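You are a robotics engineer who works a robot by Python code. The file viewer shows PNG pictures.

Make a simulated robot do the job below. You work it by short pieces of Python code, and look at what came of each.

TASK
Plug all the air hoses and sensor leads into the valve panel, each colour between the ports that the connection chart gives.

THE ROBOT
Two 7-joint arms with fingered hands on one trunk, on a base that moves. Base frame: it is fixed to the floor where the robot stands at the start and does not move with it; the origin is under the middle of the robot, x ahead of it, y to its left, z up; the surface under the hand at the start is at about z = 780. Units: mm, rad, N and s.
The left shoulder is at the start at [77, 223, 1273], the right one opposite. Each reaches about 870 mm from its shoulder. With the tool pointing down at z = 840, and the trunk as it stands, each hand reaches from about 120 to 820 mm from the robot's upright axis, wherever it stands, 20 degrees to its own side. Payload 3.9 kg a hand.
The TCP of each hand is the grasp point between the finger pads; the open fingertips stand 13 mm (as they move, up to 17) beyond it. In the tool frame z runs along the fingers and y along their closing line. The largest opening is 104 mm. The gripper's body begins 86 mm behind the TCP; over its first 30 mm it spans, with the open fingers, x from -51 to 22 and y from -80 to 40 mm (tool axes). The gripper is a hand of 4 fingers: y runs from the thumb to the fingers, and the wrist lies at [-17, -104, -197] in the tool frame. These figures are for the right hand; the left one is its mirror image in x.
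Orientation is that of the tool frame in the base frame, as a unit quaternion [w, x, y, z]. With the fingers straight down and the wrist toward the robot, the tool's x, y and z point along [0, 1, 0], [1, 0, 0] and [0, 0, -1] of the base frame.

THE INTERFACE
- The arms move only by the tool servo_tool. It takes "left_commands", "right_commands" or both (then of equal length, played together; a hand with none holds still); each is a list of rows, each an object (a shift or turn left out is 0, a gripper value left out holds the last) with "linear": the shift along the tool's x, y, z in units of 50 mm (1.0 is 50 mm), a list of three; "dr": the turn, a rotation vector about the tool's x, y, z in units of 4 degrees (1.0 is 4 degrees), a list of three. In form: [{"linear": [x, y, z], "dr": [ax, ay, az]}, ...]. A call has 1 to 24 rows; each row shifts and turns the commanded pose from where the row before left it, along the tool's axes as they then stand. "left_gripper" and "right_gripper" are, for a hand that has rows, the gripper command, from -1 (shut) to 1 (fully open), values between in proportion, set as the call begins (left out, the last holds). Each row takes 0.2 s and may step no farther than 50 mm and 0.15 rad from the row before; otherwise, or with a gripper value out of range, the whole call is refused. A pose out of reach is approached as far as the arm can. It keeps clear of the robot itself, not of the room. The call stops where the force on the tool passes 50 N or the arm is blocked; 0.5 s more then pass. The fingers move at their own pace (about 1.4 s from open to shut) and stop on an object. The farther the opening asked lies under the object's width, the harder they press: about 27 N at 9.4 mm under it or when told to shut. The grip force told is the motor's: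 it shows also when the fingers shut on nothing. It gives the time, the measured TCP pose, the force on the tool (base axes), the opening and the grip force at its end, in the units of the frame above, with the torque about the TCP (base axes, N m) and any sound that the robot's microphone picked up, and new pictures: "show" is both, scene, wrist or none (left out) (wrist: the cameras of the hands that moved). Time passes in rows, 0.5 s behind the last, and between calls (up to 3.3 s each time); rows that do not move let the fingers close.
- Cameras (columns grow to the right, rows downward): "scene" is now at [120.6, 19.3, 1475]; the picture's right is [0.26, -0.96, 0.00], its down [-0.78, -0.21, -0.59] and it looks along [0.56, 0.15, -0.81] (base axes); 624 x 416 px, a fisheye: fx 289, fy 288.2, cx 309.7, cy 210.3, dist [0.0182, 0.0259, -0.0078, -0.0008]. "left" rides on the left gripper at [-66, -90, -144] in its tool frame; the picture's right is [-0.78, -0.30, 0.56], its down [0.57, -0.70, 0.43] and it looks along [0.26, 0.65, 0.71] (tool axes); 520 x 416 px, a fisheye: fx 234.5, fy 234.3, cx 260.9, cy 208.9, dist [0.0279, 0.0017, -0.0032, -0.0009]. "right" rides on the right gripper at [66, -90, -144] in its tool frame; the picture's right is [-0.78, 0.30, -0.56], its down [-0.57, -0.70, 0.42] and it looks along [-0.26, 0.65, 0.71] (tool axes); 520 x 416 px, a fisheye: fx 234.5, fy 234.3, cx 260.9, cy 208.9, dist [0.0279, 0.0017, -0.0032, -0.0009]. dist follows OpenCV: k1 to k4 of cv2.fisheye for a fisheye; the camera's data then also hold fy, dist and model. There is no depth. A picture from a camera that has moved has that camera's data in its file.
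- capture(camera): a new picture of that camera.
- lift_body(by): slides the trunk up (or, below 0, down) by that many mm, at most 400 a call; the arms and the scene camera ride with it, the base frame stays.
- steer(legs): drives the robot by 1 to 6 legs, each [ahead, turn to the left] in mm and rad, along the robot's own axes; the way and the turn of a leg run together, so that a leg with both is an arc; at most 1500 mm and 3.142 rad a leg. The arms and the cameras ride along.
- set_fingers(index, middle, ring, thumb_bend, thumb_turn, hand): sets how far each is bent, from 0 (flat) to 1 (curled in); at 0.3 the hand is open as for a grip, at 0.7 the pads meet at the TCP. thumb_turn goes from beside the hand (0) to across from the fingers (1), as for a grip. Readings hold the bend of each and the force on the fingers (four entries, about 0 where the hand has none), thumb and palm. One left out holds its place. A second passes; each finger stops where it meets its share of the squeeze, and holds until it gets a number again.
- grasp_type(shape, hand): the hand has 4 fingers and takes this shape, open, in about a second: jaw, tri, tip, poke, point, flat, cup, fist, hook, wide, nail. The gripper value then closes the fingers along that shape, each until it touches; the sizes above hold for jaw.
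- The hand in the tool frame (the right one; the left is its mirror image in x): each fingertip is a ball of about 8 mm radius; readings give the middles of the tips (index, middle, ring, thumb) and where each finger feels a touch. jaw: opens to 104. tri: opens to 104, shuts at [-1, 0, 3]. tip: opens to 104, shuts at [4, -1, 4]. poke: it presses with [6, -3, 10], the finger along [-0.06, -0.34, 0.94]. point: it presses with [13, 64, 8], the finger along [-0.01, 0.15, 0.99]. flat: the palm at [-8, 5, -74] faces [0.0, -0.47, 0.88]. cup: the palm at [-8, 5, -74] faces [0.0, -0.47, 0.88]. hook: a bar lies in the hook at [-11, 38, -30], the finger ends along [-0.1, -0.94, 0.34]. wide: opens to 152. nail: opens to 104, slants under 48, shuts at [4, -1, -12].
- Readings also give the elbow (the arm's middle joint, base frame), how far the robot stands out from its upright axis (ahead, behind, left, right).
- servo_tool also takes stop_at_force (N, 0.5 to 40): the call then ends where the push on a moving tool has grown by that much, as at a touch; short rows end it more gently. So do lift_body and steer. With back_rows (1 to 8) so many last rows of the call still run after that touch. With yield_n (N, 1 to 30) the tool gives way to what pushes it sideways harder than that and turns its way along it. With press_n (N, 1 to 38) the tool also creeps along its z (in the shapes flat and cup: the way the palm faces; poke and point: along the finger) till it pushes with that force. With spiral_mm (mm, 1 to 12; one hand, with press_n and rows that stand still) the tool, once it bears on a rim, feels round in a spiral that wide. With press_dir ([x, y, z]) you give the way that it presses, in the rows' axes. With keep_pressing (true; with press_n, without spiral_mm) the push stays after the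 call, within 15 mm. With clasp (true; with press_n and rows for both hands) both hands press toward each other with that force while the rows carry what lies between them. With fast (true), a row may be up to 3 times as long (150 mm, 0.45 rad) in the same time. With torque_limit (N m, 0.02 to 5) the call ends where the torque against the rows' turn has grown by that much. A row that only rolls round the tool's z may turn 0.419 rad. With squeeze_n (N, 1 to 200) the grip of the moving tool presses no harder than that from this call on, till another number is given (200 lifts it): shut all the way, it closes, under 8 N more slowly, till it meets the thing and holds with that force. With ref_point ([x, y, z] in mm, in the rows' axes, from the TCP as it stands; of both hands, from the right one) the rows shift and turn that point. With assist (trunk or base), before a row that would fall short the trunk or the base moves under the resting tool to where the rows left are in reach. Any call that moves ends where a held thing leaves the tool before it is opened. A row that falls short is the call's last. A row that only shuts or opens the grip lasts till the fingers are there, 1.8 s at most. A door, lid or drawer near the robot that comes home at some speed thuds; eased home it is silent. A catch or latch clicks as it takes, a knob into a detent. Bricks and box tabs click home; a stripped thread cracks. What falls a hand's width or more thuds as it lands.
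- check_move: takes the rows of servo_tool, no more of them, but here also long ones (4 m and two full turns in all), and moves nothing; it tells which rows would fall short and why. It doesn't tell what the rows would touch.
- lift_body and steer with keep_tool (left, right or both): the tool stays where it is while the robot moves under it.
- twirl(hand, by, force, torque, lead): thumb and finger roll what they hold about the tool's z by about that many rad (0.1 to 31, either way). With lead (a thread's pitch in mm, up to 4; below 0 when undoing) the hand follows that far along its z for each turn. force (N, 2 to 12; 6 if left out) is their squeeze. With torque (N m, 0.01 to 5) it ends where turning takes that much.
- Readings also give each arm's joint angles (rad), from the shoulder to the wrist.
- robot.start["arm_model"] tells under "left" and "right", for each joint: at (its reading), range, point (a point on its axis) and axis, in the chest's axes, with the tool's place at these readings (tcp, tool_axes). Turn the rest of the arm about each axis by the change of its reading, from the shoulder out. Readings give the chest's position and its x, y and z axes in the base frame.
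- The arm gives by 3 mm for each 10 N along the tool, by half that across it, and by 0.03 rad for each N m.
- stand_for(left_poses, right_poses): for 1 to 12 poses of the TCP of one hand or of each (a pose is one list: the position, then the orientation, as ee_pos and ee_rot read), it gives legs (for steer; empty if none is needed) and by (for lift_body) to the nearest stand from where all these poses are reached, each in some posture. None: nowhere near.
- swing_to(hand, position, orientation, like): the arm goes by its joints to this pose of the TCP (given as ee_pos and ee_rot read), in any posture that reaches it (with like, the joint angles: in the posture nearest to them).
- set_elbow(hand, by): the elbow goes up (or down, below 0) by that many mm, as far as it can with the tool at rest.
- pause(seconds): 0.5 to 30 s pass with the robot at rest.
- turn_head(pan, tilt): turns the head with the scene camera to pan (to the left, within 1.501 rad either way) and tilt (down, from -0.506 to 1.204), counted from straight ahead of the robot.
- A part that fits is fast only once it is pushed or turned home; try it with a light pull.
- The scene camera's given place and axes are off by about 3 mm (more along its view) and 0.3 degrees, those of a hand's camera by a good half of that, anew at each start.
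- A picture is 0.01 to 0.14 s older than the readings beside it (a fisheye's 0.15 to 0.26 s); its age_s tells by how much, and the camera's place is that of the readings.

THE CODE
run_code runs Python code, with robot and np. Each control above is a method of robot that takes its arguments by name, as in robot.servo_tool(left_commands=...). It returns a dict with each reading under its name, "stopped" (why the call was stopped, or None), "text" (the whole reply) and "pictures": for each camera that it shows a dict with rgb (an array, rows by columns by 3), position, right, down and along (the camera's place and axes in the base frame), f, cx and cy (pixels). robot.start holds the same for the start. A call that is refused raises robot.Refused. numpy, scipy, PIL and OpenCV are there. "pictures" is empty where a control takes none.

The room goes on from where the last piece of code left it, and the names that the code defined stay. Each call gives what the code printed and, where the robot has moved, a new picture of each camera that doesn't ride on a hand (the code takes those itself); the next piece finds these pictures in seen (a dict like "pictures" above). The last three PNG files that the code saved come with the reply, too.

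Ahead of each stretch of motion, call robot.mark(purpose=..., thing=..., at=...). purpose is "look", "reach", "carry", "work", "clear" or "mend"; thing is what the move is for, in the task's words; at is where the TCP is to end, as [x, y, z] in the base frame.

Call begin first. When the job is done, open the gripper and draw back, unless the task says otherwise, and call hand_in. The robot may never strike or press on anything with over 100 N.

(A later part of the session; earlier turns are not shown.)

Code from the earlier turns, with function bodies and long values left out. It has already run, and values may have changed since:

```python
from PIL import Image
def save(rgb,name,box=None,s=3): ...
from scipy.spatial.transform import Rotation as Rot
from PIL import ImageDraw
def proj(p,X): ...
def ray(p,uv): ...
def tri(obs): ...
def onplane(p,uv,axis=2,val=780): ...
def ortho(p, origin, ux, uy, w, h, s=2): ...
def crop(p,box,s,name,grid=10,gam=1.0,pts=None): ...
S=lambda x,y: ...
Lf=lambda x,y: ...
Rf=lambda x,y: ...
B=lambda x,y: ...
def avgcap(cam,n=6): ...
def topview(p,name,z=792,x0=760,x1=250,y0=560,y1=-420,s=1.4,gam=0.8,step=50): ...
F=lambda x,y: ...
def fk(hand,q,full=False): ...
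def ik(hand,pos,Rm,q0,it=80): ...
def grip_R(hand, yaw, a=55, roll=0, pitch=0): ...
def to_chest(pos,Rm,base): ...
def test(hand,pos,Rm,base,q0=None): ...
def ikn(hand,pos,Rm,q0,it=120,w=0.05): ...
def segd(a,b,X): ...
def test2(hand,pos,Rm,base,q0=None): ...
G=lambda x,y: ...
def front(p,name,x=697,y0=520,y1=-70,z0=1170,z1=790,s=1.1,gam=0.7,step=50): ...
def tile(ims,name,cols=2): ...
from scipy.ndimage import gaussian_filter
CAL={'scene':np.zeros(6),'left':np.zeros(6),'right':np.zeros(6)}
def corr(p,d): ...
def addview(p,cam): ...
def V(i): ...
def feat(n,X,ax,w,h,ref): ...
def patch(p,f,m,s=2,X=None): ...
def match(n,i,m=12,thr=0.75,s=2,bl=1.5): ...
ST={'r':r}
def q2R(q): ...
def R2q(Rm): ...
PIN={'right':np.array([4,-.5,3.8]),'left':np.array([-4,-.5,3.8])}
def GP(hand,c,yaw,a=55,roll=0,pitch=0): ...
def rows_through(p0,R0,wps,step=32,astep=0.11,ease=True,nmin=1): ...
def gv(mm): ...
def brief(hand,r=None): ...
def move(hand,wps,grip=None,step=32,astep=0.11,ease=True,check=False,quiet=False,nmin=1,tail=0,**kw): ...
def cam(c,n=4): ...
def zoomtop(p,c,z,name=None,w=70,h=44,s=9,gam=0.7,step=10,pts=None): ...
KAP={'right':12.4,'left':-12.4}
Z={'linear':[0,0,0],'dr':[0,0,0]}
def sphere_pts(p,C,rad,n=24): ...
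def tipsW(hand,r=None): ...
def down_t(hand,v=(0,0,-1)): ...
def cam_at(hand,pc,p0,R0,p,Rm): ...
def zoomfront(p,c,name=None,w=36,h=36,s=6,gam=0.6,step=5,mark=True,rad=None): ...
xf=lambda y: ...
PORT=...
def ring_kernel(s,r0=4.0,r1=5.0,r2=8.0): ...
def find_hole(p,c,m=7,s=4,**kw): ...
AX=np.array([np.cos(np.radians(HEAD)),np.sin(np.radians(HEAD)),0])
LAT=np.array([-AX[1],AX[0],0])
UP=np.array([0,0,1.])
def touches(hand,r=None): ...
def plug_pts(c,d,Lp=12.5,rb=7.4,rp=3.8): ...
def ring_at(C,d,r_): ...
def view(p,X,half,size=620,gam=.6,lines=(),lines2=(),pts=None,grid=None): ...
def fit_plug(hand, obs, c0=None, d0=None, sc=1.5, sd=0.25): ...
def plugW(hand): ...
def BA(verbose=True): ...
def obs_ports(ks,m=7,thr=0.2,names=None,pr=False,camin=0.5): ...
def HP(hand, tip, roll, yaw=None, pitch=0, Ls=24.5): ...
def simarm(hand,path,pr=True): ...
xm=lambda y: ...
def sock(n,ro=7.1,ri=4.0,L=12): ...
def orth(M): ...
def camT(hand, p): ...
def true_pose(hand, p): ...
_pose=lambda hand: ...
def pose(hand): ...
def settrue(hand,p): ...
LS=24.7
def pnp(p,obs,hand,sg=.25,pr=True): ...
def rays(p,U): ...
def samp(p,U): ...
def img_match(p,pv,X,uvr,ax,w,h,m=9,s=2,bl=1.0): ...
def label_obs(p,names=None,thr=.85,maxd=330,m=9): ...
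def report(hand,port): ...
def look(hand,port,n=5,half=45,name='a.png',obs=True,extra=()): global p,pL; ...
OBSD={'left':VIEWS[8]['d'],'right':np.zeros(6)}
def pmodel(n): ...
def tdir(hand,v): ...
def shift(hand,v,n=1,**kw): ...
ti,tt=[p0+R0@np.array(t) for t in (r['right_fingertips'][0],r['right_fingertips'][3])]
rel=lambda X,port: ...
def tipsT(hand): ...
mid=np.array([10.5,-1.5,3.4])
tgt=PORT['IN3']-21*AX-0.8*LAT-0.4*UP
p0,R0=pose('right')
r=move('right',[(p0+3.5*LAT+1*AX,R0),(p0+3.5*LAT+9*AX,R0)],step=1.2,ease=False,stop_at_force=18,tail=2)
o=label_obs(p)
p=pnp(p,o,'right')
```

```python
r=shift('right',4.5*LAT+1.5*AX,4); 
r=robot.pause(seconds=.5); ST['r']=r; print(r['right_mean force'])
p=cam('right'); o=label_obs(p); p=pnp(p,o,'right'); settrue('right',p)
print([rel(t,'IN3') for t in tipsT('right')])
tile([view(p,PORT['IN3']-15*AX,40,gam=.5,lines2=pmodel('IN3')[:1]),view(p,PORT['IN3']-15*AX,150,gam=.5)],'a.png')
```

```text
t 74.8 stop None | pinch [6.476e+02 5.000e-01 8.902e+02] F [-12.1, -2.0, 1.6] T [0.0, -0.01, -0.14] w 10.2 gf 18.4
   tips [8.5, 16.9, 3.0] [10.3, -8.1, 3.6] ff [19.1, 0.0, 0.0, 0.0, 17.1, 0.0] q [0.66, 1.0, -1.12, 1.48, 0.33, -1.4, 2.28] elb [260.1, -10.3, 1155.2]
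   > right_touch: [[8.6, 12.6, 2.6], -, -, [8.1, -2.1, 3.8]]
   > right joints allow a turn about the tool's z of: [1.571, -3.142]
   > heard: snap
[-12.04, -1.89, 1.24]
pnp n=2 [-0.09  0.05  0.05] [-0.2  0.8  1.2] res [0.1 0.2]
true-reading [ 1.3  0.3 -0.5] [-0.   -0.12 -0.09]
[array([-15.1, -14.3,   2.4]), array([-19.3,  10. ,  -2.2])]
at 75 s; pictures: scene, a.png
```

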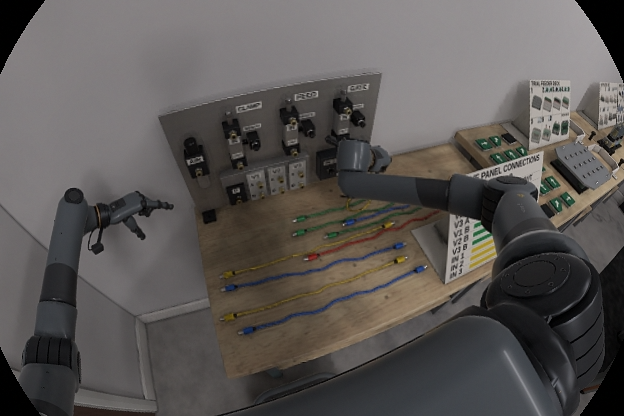

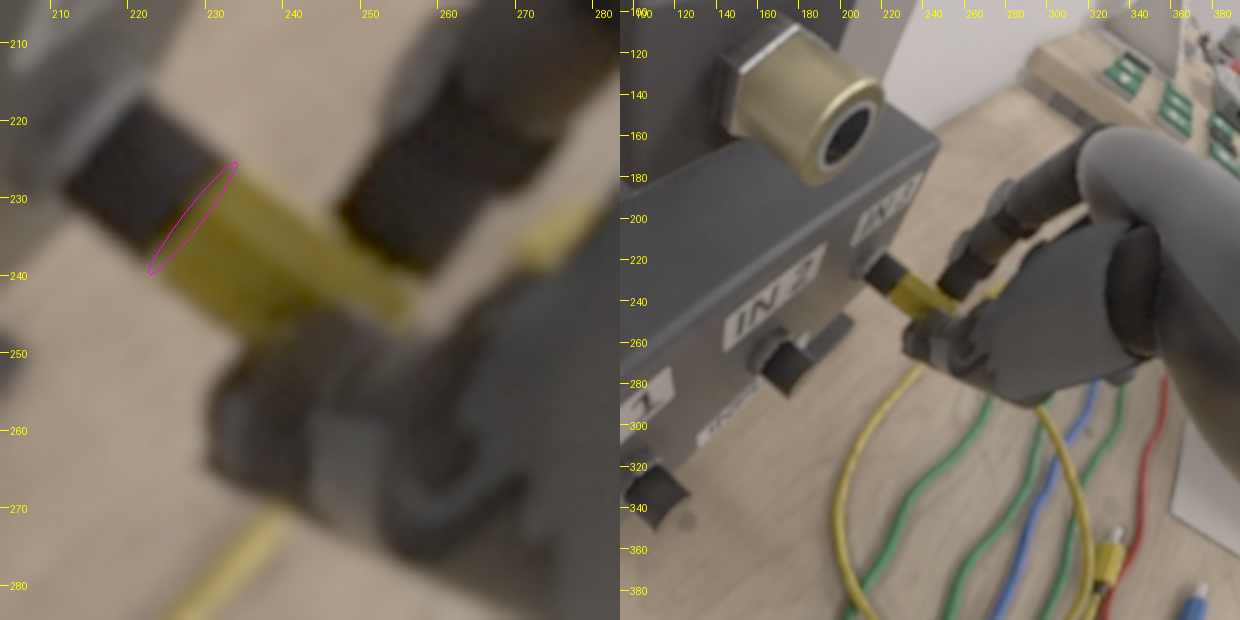

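```python
p0,R0=pose('right')
r=move('right',[(p0-11*AX-1*LAT,R0)],step=2,ease=False,tail=2); print(r.get('right_mean force'))
p=cam('right'); im1=view(p,PORT['IN3']-15*AX,40,gam=.5)
robot.mark(purpose='clear',thing='yellow plug in IN 3',at=[610,20,930])
r=robot.set_fingers(index=0.6,thumb_bend=0.585,thumb_turn=0.95,hand='right'); ST['r']=r; brief('right'); print(r['right_bend'])
p=cam('right'); tile([im1,view(p,PORT['IN3']-15*AX,40,gam=.5)],'a.png')
```

```text
t 77.2 stop None | pinch [644.7   3.7 889.6] F [7.1, -0.9, 0.4] T [0.0, 0.03, 0.01] w 10.4 gf 15.9
   tips [8.8, 18.9, 2.7] [13.1, -5.7, 2.8] ff [15.9, 0.0, 0.0, 0.1, 15.6, 0.0] q [0.66, 1.03, -1.13, 1.52, 0.34, -1.4, 2.31] elb [253.3, -19.3, 1161.3]
   > right_touch: [[9.9, 15.1, 3.0], -, -, [11.1, 0.3, 3.1]]
   > right joints allow a turn about the tool's z of: [1.571, -3.316]
   err [ 7.   3.7 -0.2] [ 0.1 -0.4  0.7]
[5.75, -1.02, 0.02]
t 78.3 stop None | pinch [641.9   3.4 889. ] F [-0.1, -1.0, 0.6] T [-0.01, 0.01, 0.0] w 31.7 gf 0.1
   tips [8.7, 20.7, 3.1] [7.3, -24.9, 2.7] ff [0.3, 0.1, 0.0, 0.0, 0.1, 0.0] q [0.66, 1.03, -1.13, 1.52, 0.34, -1.4, 2.31] elb [252.1, -19.0, 1160.4]
[0.6, 1.0, 1.0, 0.58, 0.96]
at 78 s; pictures: scene, a.png
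```

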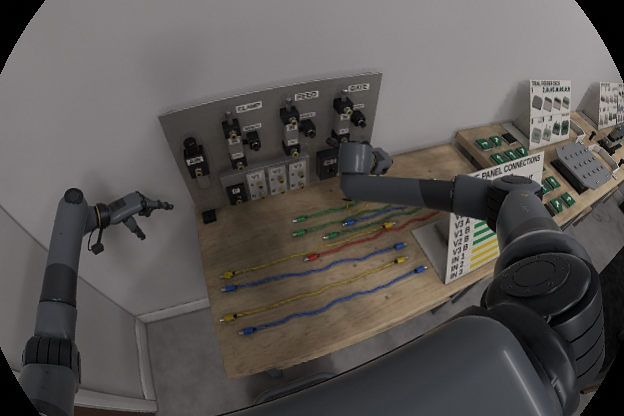

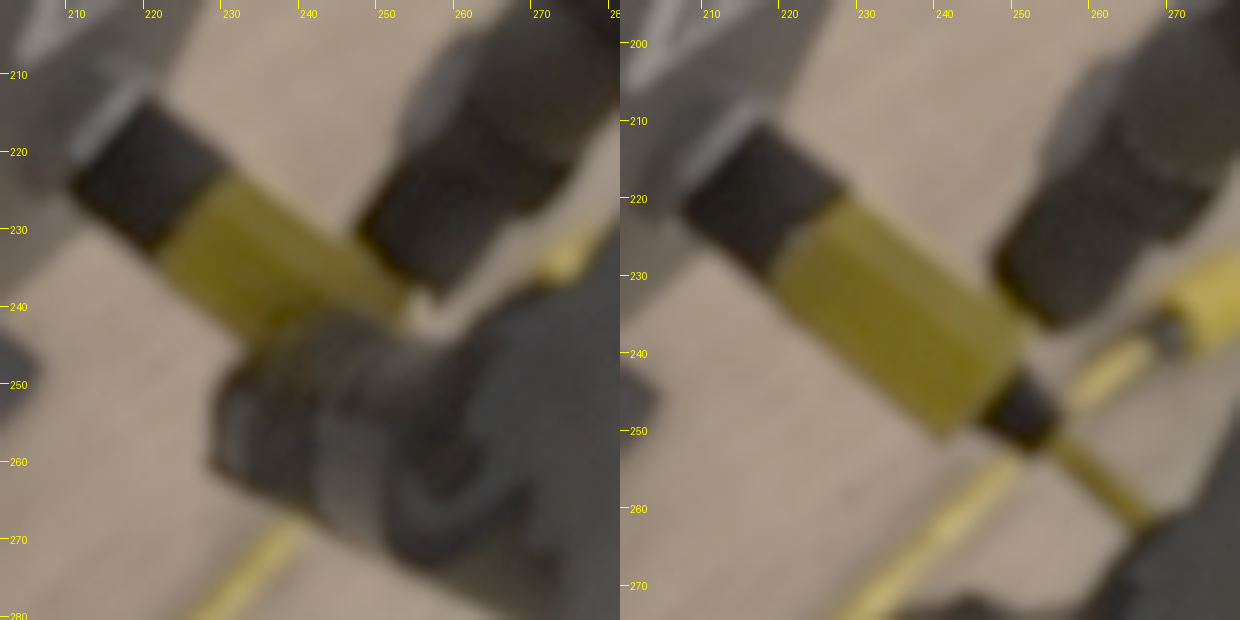

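```python
from scipy.ndimage import map_coordinates
from scipy.optimize import minimize
DONE={'IN3':'Y1L'}
def cscore(rgb,col):
    R_,G_,B_=[np.asarray(rgb,float)[...,k] for k in range(3)]
    if col=='Y': return (G_-B_)-0.75*np.maximum(R_-G_,0)
    if col=='G': return G_-(R_+B_)/2
    if col=='B': return B_-np.maximum(R_,0)+0.0*G_
    return (R_-G_)-1.0*np.maximum(G_-B_,0)
def edge_samples(p,c,d,rp,smin=-11):
    v=c-p['position']; n=np.cross(d,v); n/=np.linalg.norm(n); mm=np.cross(d,n); 
    S=np.linspace(smin,10.5,12)[:,None]; out=[]
    for sg in(1,-1): out.append((c+S*d+sg*7.4*n,np.tile(sg*n,(12,1)),0))
    t=np.r_[np.linspace(-.9,-.62,3),np.linspace(.62,.9,3)][:,None]
    for s_,sg,rr,tt,kind in ((11.8,1,7.4,t,0),(-11.8,-1,7.4,t,0),(LS,1,rp,np.linspace(-.6,.6,5)[:,None],1)):
        if s_<smin-1: continue
        q=c+s_*d; vv=q-p['position']; k=-sg*np.sign(vv@d)*np.sign(mm@vv)
        out.append((q+rr*(tt*n+k*np.sqrt(1-tt**2)*mm*.8),np.tile(sg*d,(len(tt),1)),kind))
    S=np.linspace(14,LS-1.5,8)[:,None]
    for sg in(1,-1): out.append((c+S*d+sg*rp*n,np.tile(sg*n,(8,1)),1))
    return np.vstack([o[0] for o in out]),np.vstack([o[1] for o in out]),np.concatenate([[o[2]]*len(o[0]) for o in out])
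def edge_fit(p,c,d,col,e1,e2,rot,rng=(6,6,12),smin=-11,step=(1,1,3)):
    rgb=np.asarray(p['rgb'],float); Sc=gaussian_filter(cscore(rgb,col),.5); G=gaussian_filter(np.log(rgb+15),(.5,.5,0))
    rp=3.3 if col=='Y' else 3.9
    def cd(x): return c+x[0]*e1+x[1]*e2,Rot.from_rotvec(rot*np.radians(x[2])).apply(d)
    def score(x):
        X,N,K=edge_samples(p,*cd(x),rp,smin); a=proj(p,X-N*.9); b=proj(p,X+N*.9)
        f=lambda I,U:map_coordinates(I,[U[:,1],U[:,0]],order=1,mode='nearest')
        b0=K==0; gb=f(Sc,a[b0])-f(Sc,b[b0])
        gp=np.sqrt(sum((f(G[...,k],a[~b0])-f(G[...,k],b[~b0]))**2 for k in range(3)))
        return np.tanh(gb/30).sum()+0.8*np.tanh(gp/.5).sum()
    best=max(((score((a,b,t)),(a,b,t)) for a in np.arange(-rng[0],rng[0]+.1,step[0]) for b in np.arange(-rng[1],rng[1]+.1,step[1]) for t in np.arange(-rng[2],rng[2]+.1,step[2])))
    q=minimize(lambda x:-score(x),best[1],method='Nelder-Mead',options=dict(initial_simplex=np.array(best[1])+np.r_[np.zeros((1,3)),np.diag([.5,.5,1.5])],xatol=.02,fatol=1e-3))
    return (*cd(q.x),-q.fun,q.x)
hd=lambda yaw:np.array([np.cos(np.radians(yaw)),np.sin(np.radians(yaw)),0])
ZP=789.0
def table_fit(p,xy,yaw,col,z=None,**kw):
    d=hd(yaw); c,d,sc,x=edge_fit(p,np.array([xy[0],xy[1],z or ZP]),d,col,d,np.cross(UP,d),UP,**kw)
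    yaw=np.degrees(np.arctan2(d[1],d[0])); print('plug',c.round(1),'yaw %.1f score %.1f'%(yaw,sc),x.round(1)); return c,yaw
def fix(hand,n=4,maxd=330,pr=True):
    p=cam(hand,n); o=label_obs(p,maxd=maxd)
    if pr: print([a[2] for a in o],end=' ')
    if o: p=pnp(p,o,hand,pr=pr)
    settrue(hand,p); return p
PIN['right']=np.array([8,-2,2.9]); KAP['right']=1.5
robot.mark(purpose='reach',thing='green hose, left plug',at=[615,227,792])
p0,R0=pose('right')
pre=GP('right',[613,227,825],88.5,60,0)
w=[(p0+[-22,12,45],R0),GP('right',[605,120,905],40,66,-5),pre]
simarm('right',move('right',w,check=True))
```

```text
17 every row is in reach
right fingertips at the last pose, as now bent (base frame): [[638.0, 227.0, 826.0], [612.0, 181.0, 868.0], [610.0, 161.0, 865.0], [591.0, 227.0, 825.0]]
  sim: maxerr 0.000 minchart 59 endchart 59 margin 0.51 q [ 0.7   1.1  -1.42  1.56  0.26 -0.16  1.82] elb [ 248.  -30. 1174.] wrist [507. 111. 987.]
at 78 s; pictures: scene
```

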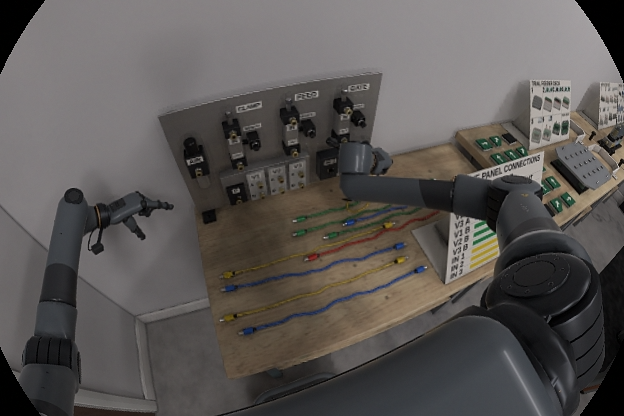

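```python
r=move('right',w,step=30)
pr6=avgcap('right',5); p=fix('right')
c,yaw=table_fit(p,(615,227),88.5,'G')
tile([view(p,c,40,lines=plug_pts(c,hd(yaw))),view(p,c,190)],'a.png')
```

```text
t 82.1 stop None | pinch [616.3 227.9 825.6] F [-0.7, -1.0, 0.4] T [0.02, 0.0, -0.01] w 30.7 gf 0.1
   tips [9.2, 20.9, 4.1] [7.3, -24.9, 2.7] ff [0.0, 0.0, 0.0, 0.0, 0.0, 0.0] q [0.7, 1.1, -1.41, 1.55, 0.32, -0.16, 1.77] elb [246.3, -28.8, 1175.2]
   > right joints allow a turn about the tool's z of: [2.443, -1.396]
   err [3.3 0.9 0.6] [ 0.  -0.   0.1]
['Pl', 'V1l', 'V2l', 'V3l', 'IN1l', 'IN2l'] pnp n=6 [ 0.1  -0.13  0.09] [-1.  -0.4 -0.1] res [0.2 0.3 0.1 0.1 0.2 0.2]
true-reading [0.8 0.8 0.6] [ 0.16 -0.09 -0.08]
plug [615.  228.9 789. ] yaw 87.6 score 14.9 [ 1.9  0.1 -0.9]
at 82 s; pictures: scene, a.png
```

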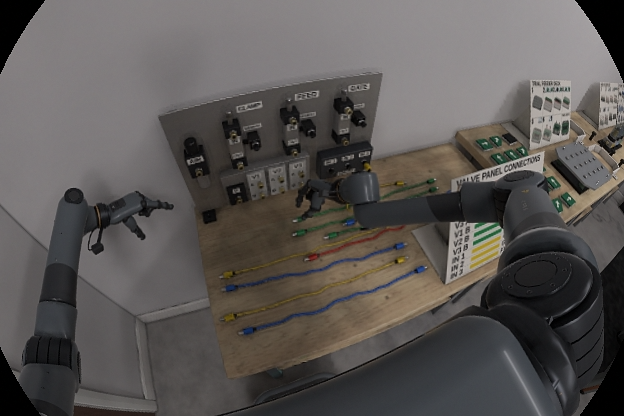

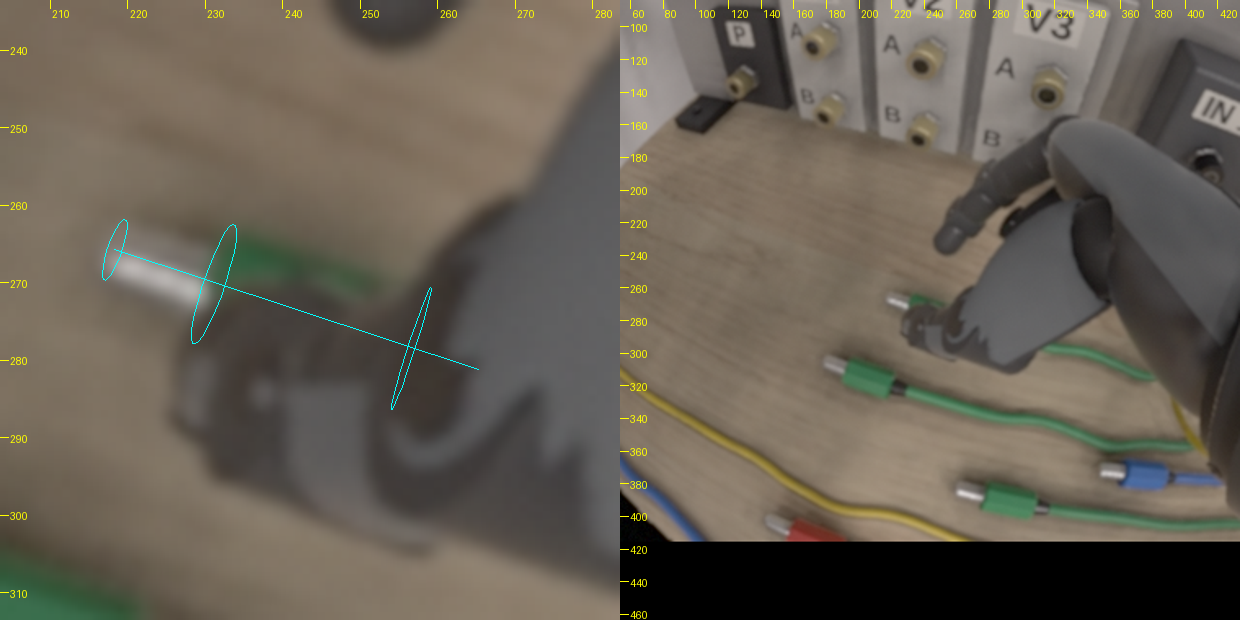

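```python
TAB={}
TAB['G2L']=table_fit(p,(570,246),88.5,'G'); TAB['G3L']=table_fit(p,(530,166),88.5,'G'); TAB['B1L']=table_fit(p,(549,98),88.5,'B')
ims=[view(p,TAB[k][0],30,size=420,lines=plug_pts(TAB[k][0],hd(TAB[k][1]),Lp=LS-12)) for k in TAB]
c=np.array([614.5,228.9,789]); yaw=88
r=move('right',[GP('right',c-1*hd(yaw)+[0,0,3.5],yaw,60,0)],step=9)
r=robot.servo_tool(right_commands=[Z]*5,press_n=4,press_dir=tdir('right',-UP)); ST['r']=r; brief('right')
p=fix('right'); print(np.round(tipsT('right'),1))
c,yaw=table_fit(p,c[:2],yaw,'G')
ims.append(view(p,c,40,size=420,lines=plug_pts(c,hd(yaw),Lp=LS-12),pts=tipsT('right')))
pL=corr(avgcap('left',6),CAL['left']+OBSD['left']); ims.append(view(pL,c,22,size=420,pts=tipsT('right')))
tile(ims,'a.png',3)
```

```text
plug [569.2 247.3 789. ] yaw 87.7 score 28.8 [ 1.3  0.9 -0.8]
plug [528.5 166.4 789. ] yaw 88.0 score 31.4 [ 0.3  1.6 -0.5]
plug [550.1  97.9 789. ] yaw 88.0 score 42.0 [-0.  -1.1 -0.5]
t 83.5 stop None | pinch [613.5 228.2 792.5] F [0.3, 0.5, 1.1] T [0.03, 0.03, 0.01] w 31.0 gf 1.1
   tips [9.2, 20.9, 4.1] [7.4, -25.0, 3.4] ff [0.0, 0.0, 0.0, 0.1, 1.6, 0.0] q [0.62, 1.01, -1.35, 1.45, 0.27, -0.14, 1.74] elb [244.0, -14.8, 1142.4]
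   > right_touch: [-, -, -, [1.9, -27.7, 13.2]]
   > right joints allow a turn about the tool's z of: [2.269, -1.222]
   err [-1.   0.3  0. ] [-0.1  0.1 -0.2]
t 85.0 stop None | pinch [613.3 228.7 791.7] F [-0.1, 1.8, 3.8] T [0.01, 0.12, -0.04] w 31.4 gf 2.1
   tips [8.9, 21.1, 3.3] [5.9, -24.7, 2.3] ff [0.1, 0.0, 0.0, 0.0, 3.5, 0.0] q [0.62, 1.01, -1.35, 1.45, 0.28, -0.14, 1.74] elb [244.6, -16.9, 1143.6]
   > right_touch: [-, -, -, [-0.7, -27.2, 12.1]]
   > right joints allow a turn about the tool's z of: [2.269, -1.222]
['Pl', 'V1l', 'V2l', 'V3l', 'IN1l', 'IN2l'] pnp n=6 [ 0.06 -0.09 -0.06] [-0.9 -0.3 -0.1] res [0.1 0.4 0.1 0.2 0.4 0.1]
true-reading [1.2 1.2 0.5] [ 0.13 -0.03  0.09]
[[637.6 229.5 792. ]
 [591.7 229.  792. ]]
plug [614.4 229.  789. ] yaw 85.2 score 24.2 [ 0.1  0.1 -2.8]
at 85 s; pictures: scene, a.png
```

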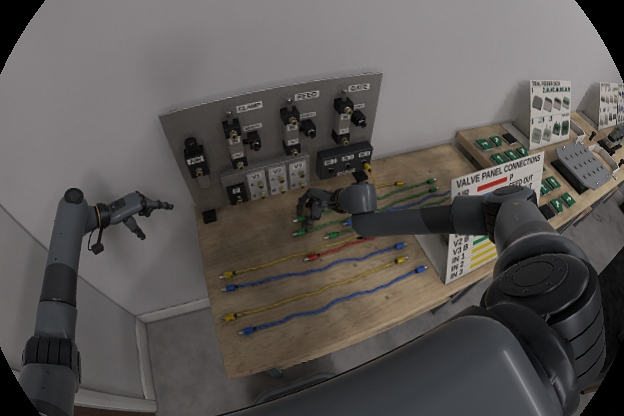

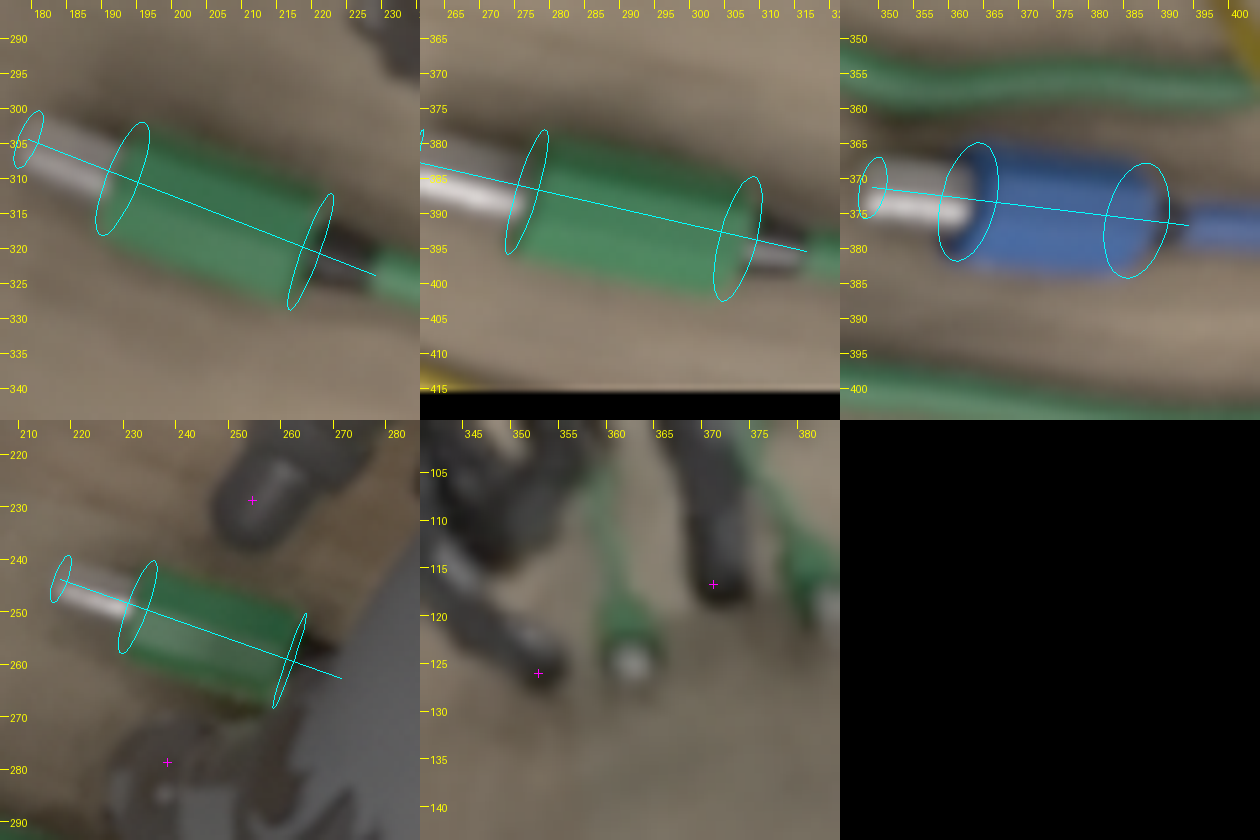

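```python
p0,R0=pose('right'); piv=p0+R0@np.array([-.7,-27.2,12.1]); D=Rot.from_rotvec(hd(88)*np.radians(5.5)).as_matrix()
r=move('right',[(piv+D@(p0-piv)-0.3*UP,D@R0)],step=3,astep=.035,ease=False); print(np.round(tipsT('right'),1))
r=robot.set_fingers(index=0.75,thumb_bend=0.75,hand='right'); ST['r']=r; brief('right'); print(r['right_bend'])
p=fix('right'); print(np.round(tipsT('right'),1))
c,yaw=table_fit(p,c[:2],yaw,'G',smin=0)
pL=corr(avgcap('left',6),CAL['left']+OBSD['left'])
tile([view(p,c,40,lines=plug_pts(c,hd(yaw),Lp=LS-12),pts=tipsT('right')),view(pL,c,22,pts=tipsT('right'))],'a.png')
```

```text
t 86.1 stop None | pinch [616.2 227.4 792.3] F [1.1, -2.9, 10.3] T [0.08, -0.22, -0.04] w 29.8 gf 5.1
   tips [8.3, 19.0, 3.4] [6.2, -25.4, 2.8] ff [9.8, 0.1, 0.1, 0.0, 0.0, 0.1] q [0.8, 1.03, -1.57, 1.44, 0.46, -0.12, 1.76] elb [272.3, -11.8, 1172.2]
   > right_touch: [[4.3, 19.8, 12.4], -, -, -]
   > right joints allow a turn about the tool's z of: [2.094, -1.047]
   err [ 0.7 -2.4  2.9] [-0.1 -0.8 -0.3]
[[637.  226.6 790. ]
 [592.7 227.2 793.7]]
t 87.4 stop None | pinch [615.  227.3 794. ] F [-2.9, -1.2, 13.9] T [0.1, -0.26, -0.04] w 6.3 gf 20.4
   tips [8.9, 24.6, 6.0] [10.4, 4.0, -1.5] ff [23.3, 0.0, 0.1, 0.0, 16.9, 0.1] q [0.8, 1.03, -1.57, 1.44, 0.46, -0.11, 1.75] elb [275.1, -13.7, 1172.6]
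   > right_touch: [[6.8, 22.2, 7.7], -, -, [8.0, 7.5, 2.6]]
[0.56, 1.0, 1.0, 0.74, 0.96]
['Pl', 'V1l', 'V2l', 'V3l', 'IN1l', 'IN2l'] pnp n=6 [ 0.01 -0.15 -0.15] [-0.2  0.6  0.3] res [0.  0.4 0.1 0.2 0.3 0.1]
true-reading [0.6 1.8 0.1] [-0.01 -0.11  0.11]
[[642.  230.  789.4]
 [622.  228.6 798.5]]
plug [626.6 230.1 789. ] yaw 87.3 score 18.7 [  2.1 -12.    2.1]
at 88 s; pictures: scene, a.png
```

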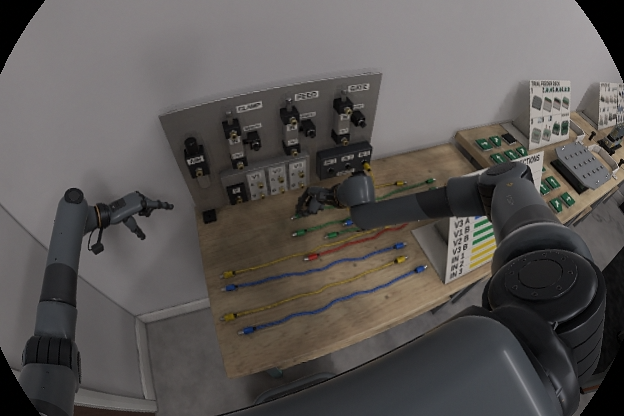

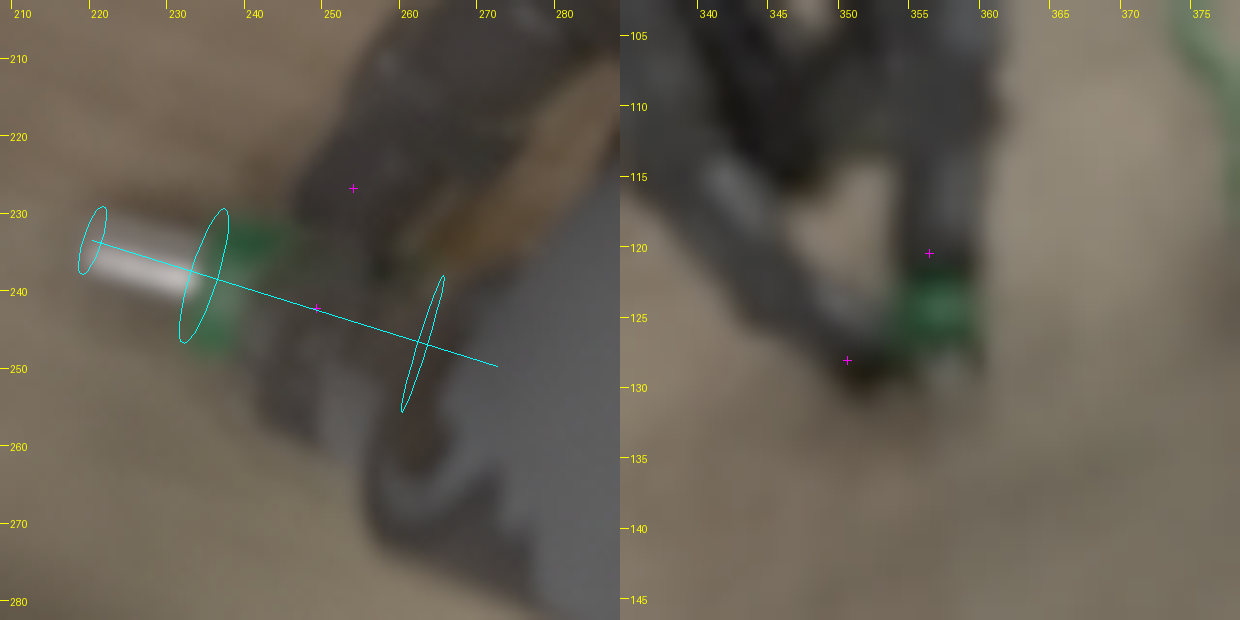

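```python
robot.mark(purpose='mend',thing='grip on the green plug',at=[627,228,782])
PIN['right']=np.array([5,-2,-12.3]); KAP['right']=12
p0,R0=pose('right')
r=move('right',[(p0+[4,0,12],R0),GP('right',[620,229,820],88,68,-2)],step=4,astep=.04,grip=26,tail=1); print(r['right_shape'])
p=fix('right')
c,yaw=table_fit(p,(627,230),88,'G',rng=(8,8,15))
tile([view(p,c,40,lines=plug_pts(c,hd(yaw),Lp=LS-12),pts=tipsT('right')),view(p,c,150)],'a.png')
```

```text
t 90.5 stop None | pinch [620.7 228.  813.4] F [-0.4, 1.0, 0.3] T [0.03, 0.01, -0.01] w 25.4 gf 0.0
   tips [8.6, 20.7, -10.5] [1.1, -21.8, -13.4] ff [0.0, 0.1, 0.1, 0.1, 0.0, 0.0] q [0.74, 1.01, -1.44, 1.56, 0.29, -0.49, 1.88] elb [265.6, -10.7, 1162.4]
   > right joints allow a turn about the tool's z of: [2.269, -1.745]
   err [ 0.4 -1.1 -6.6] [-0.5  1.1  0.1]
nail
['Pl', 'V1l', 'V2l', 'V3l', 'IN1l', 'IN2l', 'IN3l'] pnp n=7 [ 0.03 -0.05  0.01] [-1.   0.   0.2] res [0.1 0.3 0.1 0.1 0.3 0.  0.1]
true-reading [ 0.6 -0.1 -0.5] [ 0.08 -0.14  0.12]
plug [625.3 229.9 789. ] yaw 86.6 score 26.4 [-0.2  1.7 -1.4]
at 91 s; pictures: scene, a.png
```

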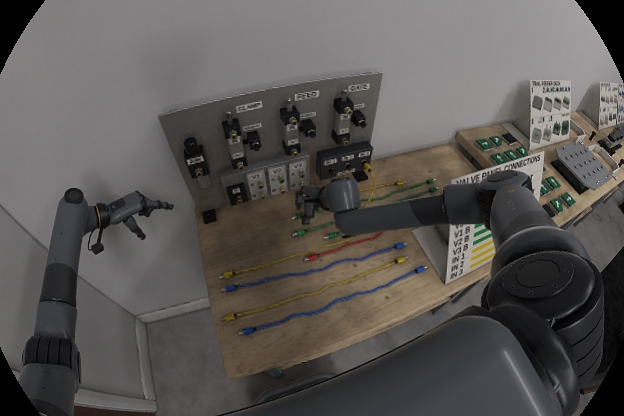

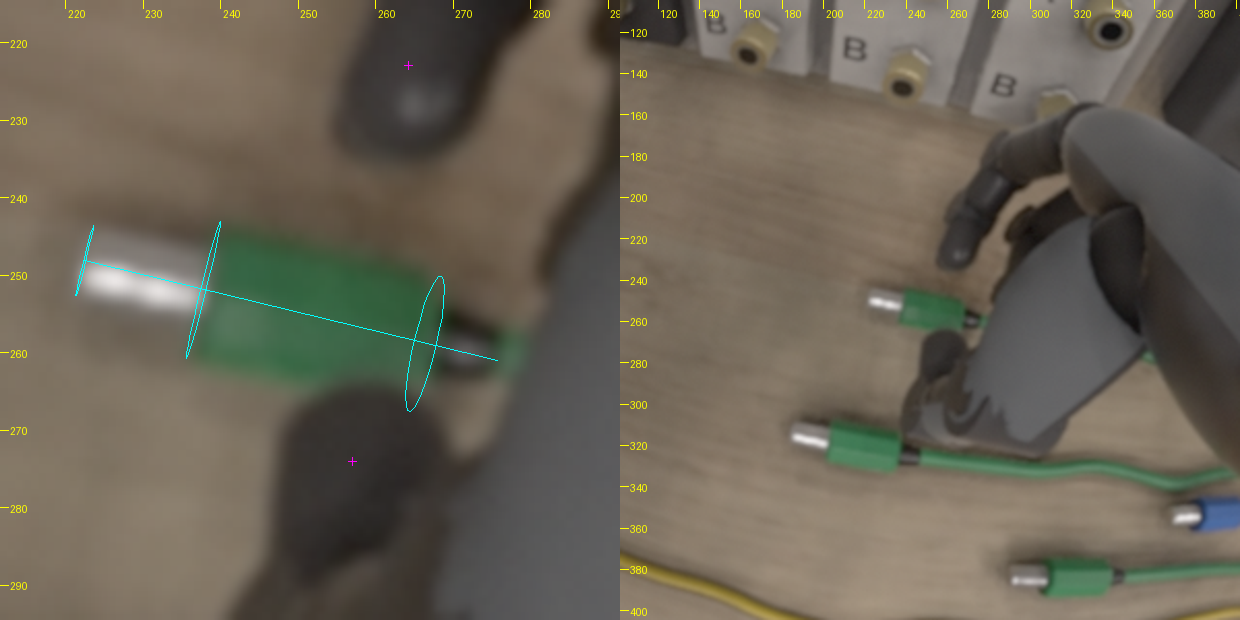

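```python
robot.mark(purpose='reach',thing='green hose, left plug',at=[626,228,777])
r=move('right',[GP('right',c-1*hd(yaw)+[0,0,1.5],yaw,68,-1)],step=7)
r=robot.servo_tool(right_commands=[Z]*3,press_n=3,press_dir=tdir('right',-UP)); ST['r']=r; brief('right')
pLa=corr(avgcap('left',6),CAL['left']+OBSD['left']); pa=fix('right'); ta=tipsT('right'); print(np.round(ta,1))
r=robot.servo_tool(right_commands=[Z]*3,right_gripper=-1,squeeze_n=8,press_n=2.5,press_dir=tdir('right',-UP)); ST['r']=r; brief('right')
p=fix('right'); print(np.round(tipsT('right'),1))
c,yaw=table_fit(p,c[:2],yaw,'G',rng=(4,5,15))
def side(p,c,y,name=None,w=140,h=80,s=4.4):
    im=ortho(p,[c[0]+w/2,y,781+h-10],[-1,0,0],[0,0,-1],w,h,s); im=Image.fromarray((255*(im/255.)**.6).astype(np.uint8)); d=ImageDraw.Draw(im)
    for zz in (781,788,795): d.line([0,(781+h-10-zz)*s,w*s,(781+h-10-zz)*s],fill=(0,255,255))
    for k in range(-6,7): d.line([w*s/2+k*10*s,0,w*s/2+k*10*s,8],fill=(255,255,0))
    return im
tile([view(p,c,40,lines=plug_pts(c,hd(yaw),Lp=LS-12),pts=tipsT('right')),side(pLa,c,c[1])],'a.png')
```

```text
t 92.0 stop None | pinch [625.  228.2 789.4] F [-0.1, -0.6, 0.2] T [-0.01, 0.01, -0.01] w 26.2 gf 0.0
   tips [8.6, 20.7, -10.5] [1.3, -21.9, -13.4] ff [0.0, 0.1, 0.0, 0.0, 0.2, 0.0] q [0.69, 0.94, -1.41, 1.47, 0.24, -0.47, 1.9] elb [264.7, -0.3, 1140.2]
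   > right joints allow a turn about the tool's z of: [1.92, -1.571]
   err [-0.2 -0.7 -1.1] [ 0.1 -0.1 -0.1]
t 92.8 stop None | pinch [625.2 228.9 788.1] F [0.0, -1.0, 3.3] T [0.0, 0.04, 0.01] w 26.5 gf 0.1
   tips [9.4, 20.1, -11.7] [1.3, -21.9, -13.4] ff [1.4, 0.0, 0.0, 0.1, 1.8, 0.0] q [0.69, 0.93, -1.41, 1.46, 0.24, -0.47, 1.9] elb [261.7, 2.4, 1138.7]
   > right_touch: [[4.1, 16.5, -5.3], -, -, [-4.6, -15.1, -5.5]]
   > right joints allow a turn about the tool's z of: [1.92, -1.396]
['Pl', 'V3l', 'IN1l', 'IN2l'] pnp n=4 [ 0.06 -0.01 -0.09] [-0.6  0.  -1.4] res [0.1 0.1 0.3 0.1]
true-reading [-0.4  1.   1. ] [ 0.08 -0.09  0.02]
[[647.3 228.5 788.9]
 [604.5 231.1 789.9]]
t 93.9 stop None | pinch [625.3 229.1 787.9] F [0.8, -0.1, 1.6] T [-0.03, 0.03, -0.03] w 12.8 gf 8.2
   tips [7.7, 10.8, -12.3] [1.2, -16.7, -13.7] ff [1.7, 0.0, 0.1, 0.0, 3.8, 0.0] q [0.69, 0.93, -1.41, 1.46, 0.24, -0.47, 1.9] elb [265.1, 4.8, 1139.5]
   > right_touch: [[6.0, 4.6, -12.4], -, -, [-1.6, -9.5, -9.8]]
   > right joints allow a turn about the tool's z of: [2.094, -1.396]
['Pl', 'V3l', 'IN1l', 'IN2l'] pnp n=4 [ 0.07 -0.07 -0.08] [-0.5 -0.  -1.3] res [0.1 0.2 0.3 0.1]
true-reading [-0.3  1.1  1. ] [ 0.1  -0.05  0.09]
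[[638.  229.4 789.1]
 [609.7 229.9 789.7]]
plug [623.2 229.7 789. ] yaw 89.6 score 26.1 [-0.3  2.2  3. ]
at 94 s; pictures: scene, a.png
```

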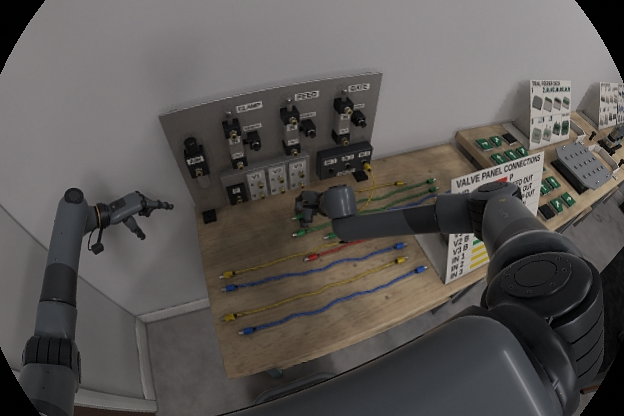

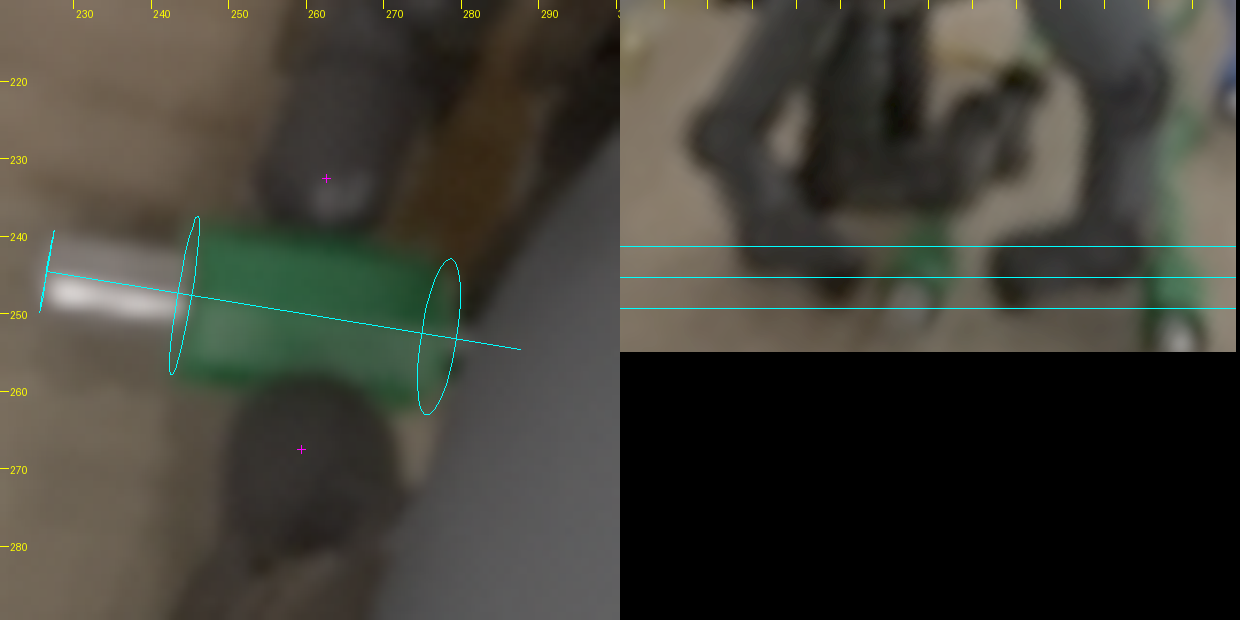

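```python
r=robot.servo_tool(right_commands=[Z]*3,right_gripper=-1,squeeze_n=36); ST['r']=r; brief('right')
p=fix('right'); print(np.round(tipsT('right'),1))
c,yaw=table_fit(p,c[:2],yaw,'G',rng=(4,5,15))
pL=corr(avgcap('left',6),CAL['left']+OBSD['left'])
tile([view(p,c,40,lines=plug_pts(c,hd(yaw),Lp=LS-12),pts=tipsT('right')),side(pL,c,c[1])],'a.png')
```

```text
t 95.0 stop None | pinch [623.4 229.6 788.7] F [0.1, 1.2, 3.1] T [-0.01, 0.0, 0.01] w 8.8 gf 27.0
   tips [8.0, 8.3, -12.9] [-1.2, -14.1, -14.8] ff [23.5, 0.0, 0.0, 0.0, 26.7, 0.1] q [0.69, 0.93, -1.41, 1.46, 0.24, -0.47, 1.9] elb [265.1, 4.8, 1139.5]
   > right_touch: [[6.0, 4.9, -13.3], -, -, [0.0, -9.1, -13.9]]
   > right joints allow a turn about the tool's z of: [2.094, -1.396]
['Pl', 'V3l', 'IN1l', 'IN2l', 'IN3l'] pnp n=5 [ 0.02 -0.16 -0.02] [-1.8 -0.2 -0.1] res [0.  0.1 0.3 0.  0.1]
true-reading [ 1.5  1.1 -0.2] [ 0.09 -0.12  0.01]
[[635.6 230.6 789.5]
 [611.5 227.2 789.2]]
plug [621.9 228.7 789. ] yaw 94.7 score 24.3 [-1.   1.2  5.1]
at 95 s; pictures: scene, a.png
```

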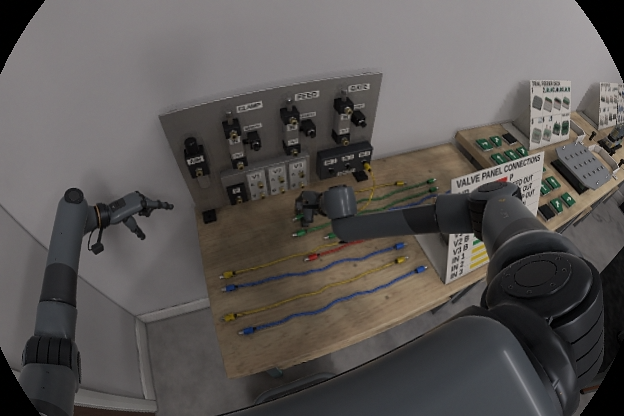

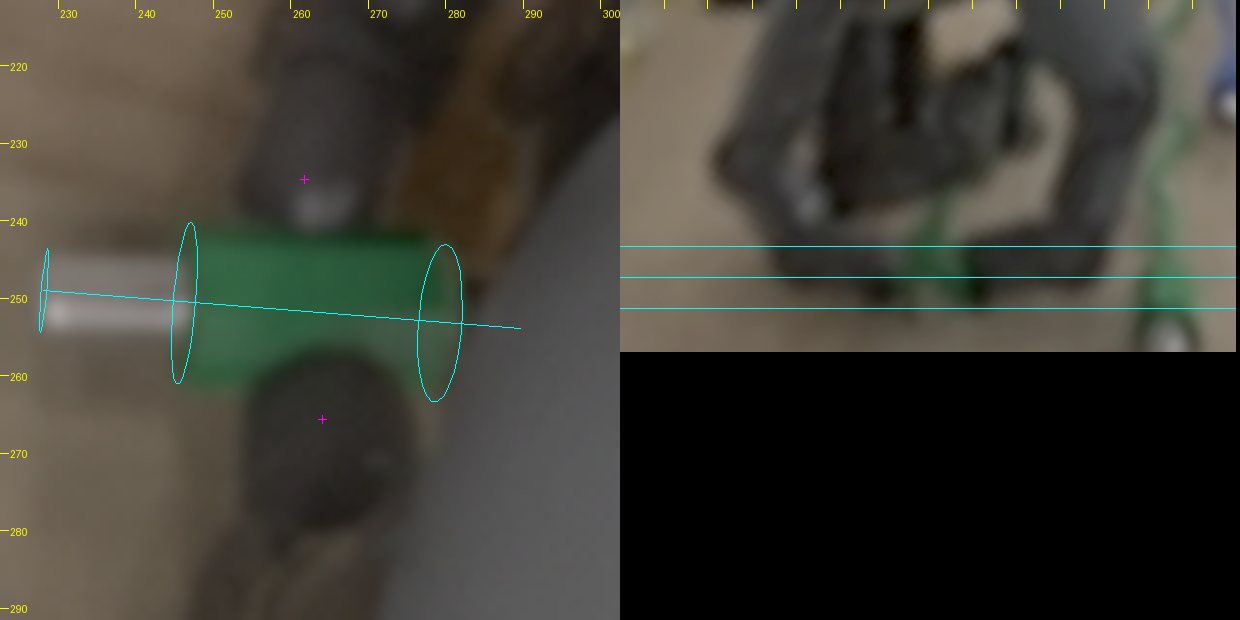

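```python
robot.mark(purpose='carry',thing='green hose, to V3 B',at=[668,198,835])
p0,R0=pose('right')
r=move('right',[(p0+[-8,3,30],R0)],step=10)
r=robot.set_fingers(thumb_turn=0.93,hand='right'); ST['r']=r; brief('right'); print(r['right_bend'])
p=fix('right'); pL=corr(avgcap('left',6),CAL['left']+OBSD['left']); c=np.mean(tipsT('right'),0)
tile([view(p,c,40,pts=tipsT('right')),view(pL,c,20,pts=tipsT('right'))],'a.png')
```

```text
t 96.5 stop None | pinch [616.5 231.5 818.4] F [0.5, 0.5, -0.2] T [0.02, 0.01, 0.0] w 6.4 gf 12.3
   tips [6.9, 9.3, -11.2] [-0.5, -15.1, -13.1] ff [12.2, 0.1, 0.0, 0.0, 12.1, 0.0] q [0.7, 1.01, -1.4, 1.6, 0.27, -0.53, 1.9] elb [258.9, -14.4, 1154.1]
   > right_touch: [[5.7, 3.6, -11.8], -, -, [0.8, -9.8, -13.0]]
   > right joints allow a turn about the tool's z of: [2.269, -1.745]
   err [-0.4 -2.2 -0.1] [-0.1  0.1 -0.1]
t 97.7 stop None | pinch [616.8 231.6 818.2] F [0.1, 0.0, 0.1] T [-0.02, -0.03, 0.01] w 11.3 gf 9.8
   tips [7.6, 7.9, -11.1] [18.3, -16.3, -12.5] ff [9.5, 0.1, 0.0, 0.0, 9.4, 0.2] q [0.7, 1.01, -1.4, 1.6, 0.27, -0.54, 1.9] elb [261.4, -14.3, 1154.3]
   > right_touch: [[9.6, 3.3, -12.7], -, -, [14.7, -10.6, -12.8]]
[0.75, 1.0, 1.0, 0.5, 0.87]
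['Pl', 'V1l', 'V2l', 'V3l', 'IN1l', 'IN2l', 'IN3l'] pnp n=7 [ 0.07 -0.1  -0.11] [-0.6  0.3 -0.5] res [0.1 0.3 0.1 0.1 0.3 0.1 0.1]
true-reading [-0.4  1.1 -0.9] [0.04 0.2  0.17]
at 98 s; pictures: scene, a.png
```

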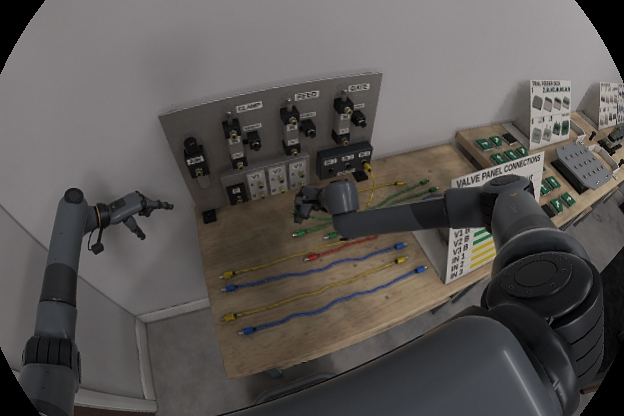

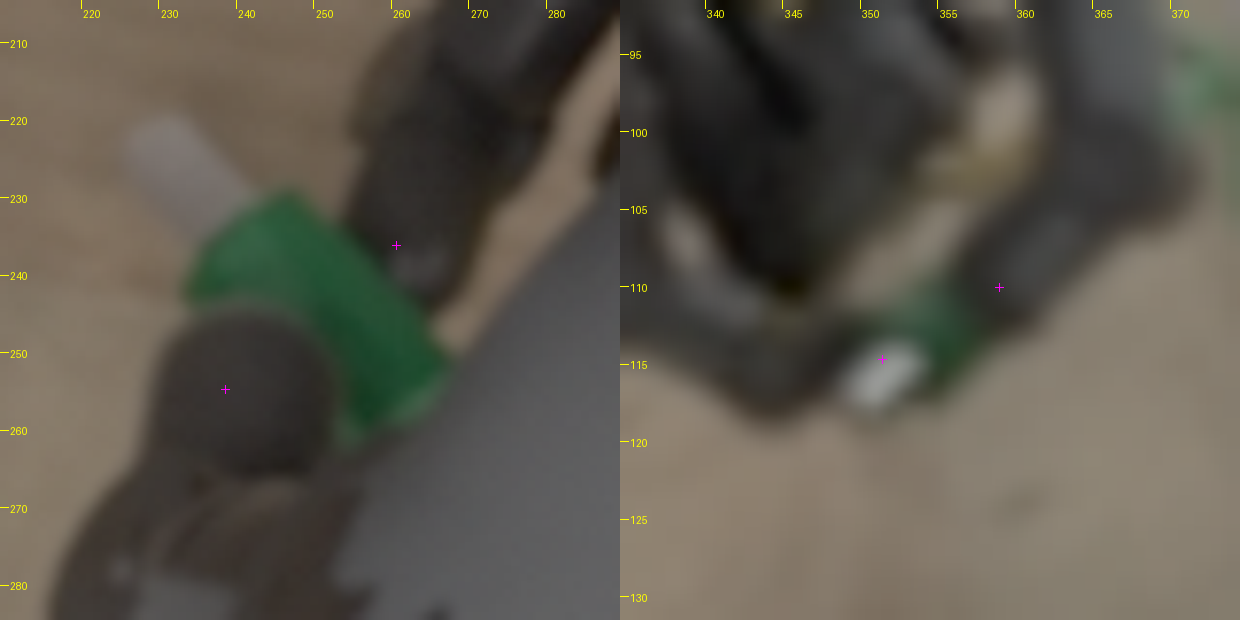

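```python
r=robot.servo_tool(right_commands=[Z],squeeze_n=200); ST['r']=r; brief('right')
r=robot.set_fingers(index=0.82,thumb_turn=0.965,hand='right'); ST['r']=r; brief('right'); print(r['right_bend'])
p=fix('right'); pL=corr(avgcap('left',6),CAL['left']+OBSD['left']); c=np.mean(tipsT('right'),0)
tile([view(p,c,40,pts=tipsT('right')),view(pL,c,20,pts=tipsT('right'))],'a.png')
```

```text
t 98.5 stop None | pinch [616.8 231.8 818.1] F [-1.4, 0.0, 0.0] T [0.03, 0.03, 0.03] w 11.3 gf 9.4
   tips [7.6, 7.9, -11.1] [18.3, -16.3, -12.5] ff [9.6, 0.0, 0.0, 0.0, 9.6, 0.1] q [0.7, 1.01, -1.4, 1.6, 0.27, -0.54, 1.9] elb [258.9, -10.0, 1156.8]
   > right_touch: [[10.4, 4.2, -11.7], -, -, [15.0, -10.8, -13.3]]
   > right joints allow a turn about the tool's z of: [2.269, -1.745]
t 99.4 stop None | pinch [616.8 231.7 818. ] F [-0.2, -0.5, 0.6] T [0.02, 0.02, 0.03] w 11.3 gf 9.4
   tips [7.6, 10.0, -6.8] [9.7, -14.6, -13.2] ff [9.4, 0.1, 0.1, 0.1, 9.6, 0.0] q [0.7, 1.01, -1.4, 1.6, 0.27, -0.54, 1.9] elb [258.9, -10.0, 1156.8]
   > right_touch: [[8.0, 4.6, -8.4], -, -, [9.3, -9.0, -10.3]]
[0.73, 1.0, 1.0, 0.5, 0.94]
['Pl', 'V1l', 'V2l', 'V3l', 'IN1l', 'IN2l', 'IN3l'] pnp n=7 [ 0.05 -0.04 -0.02] [-0.6  0.3 -0.4] res [0.1 0.4 0.1 0.1 0.3 0.1 0. ]
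true-reading [-0.4  1.  -0.9] [0.13 0.12 0.03]
at 99 s; pictures: scene, a.png
```

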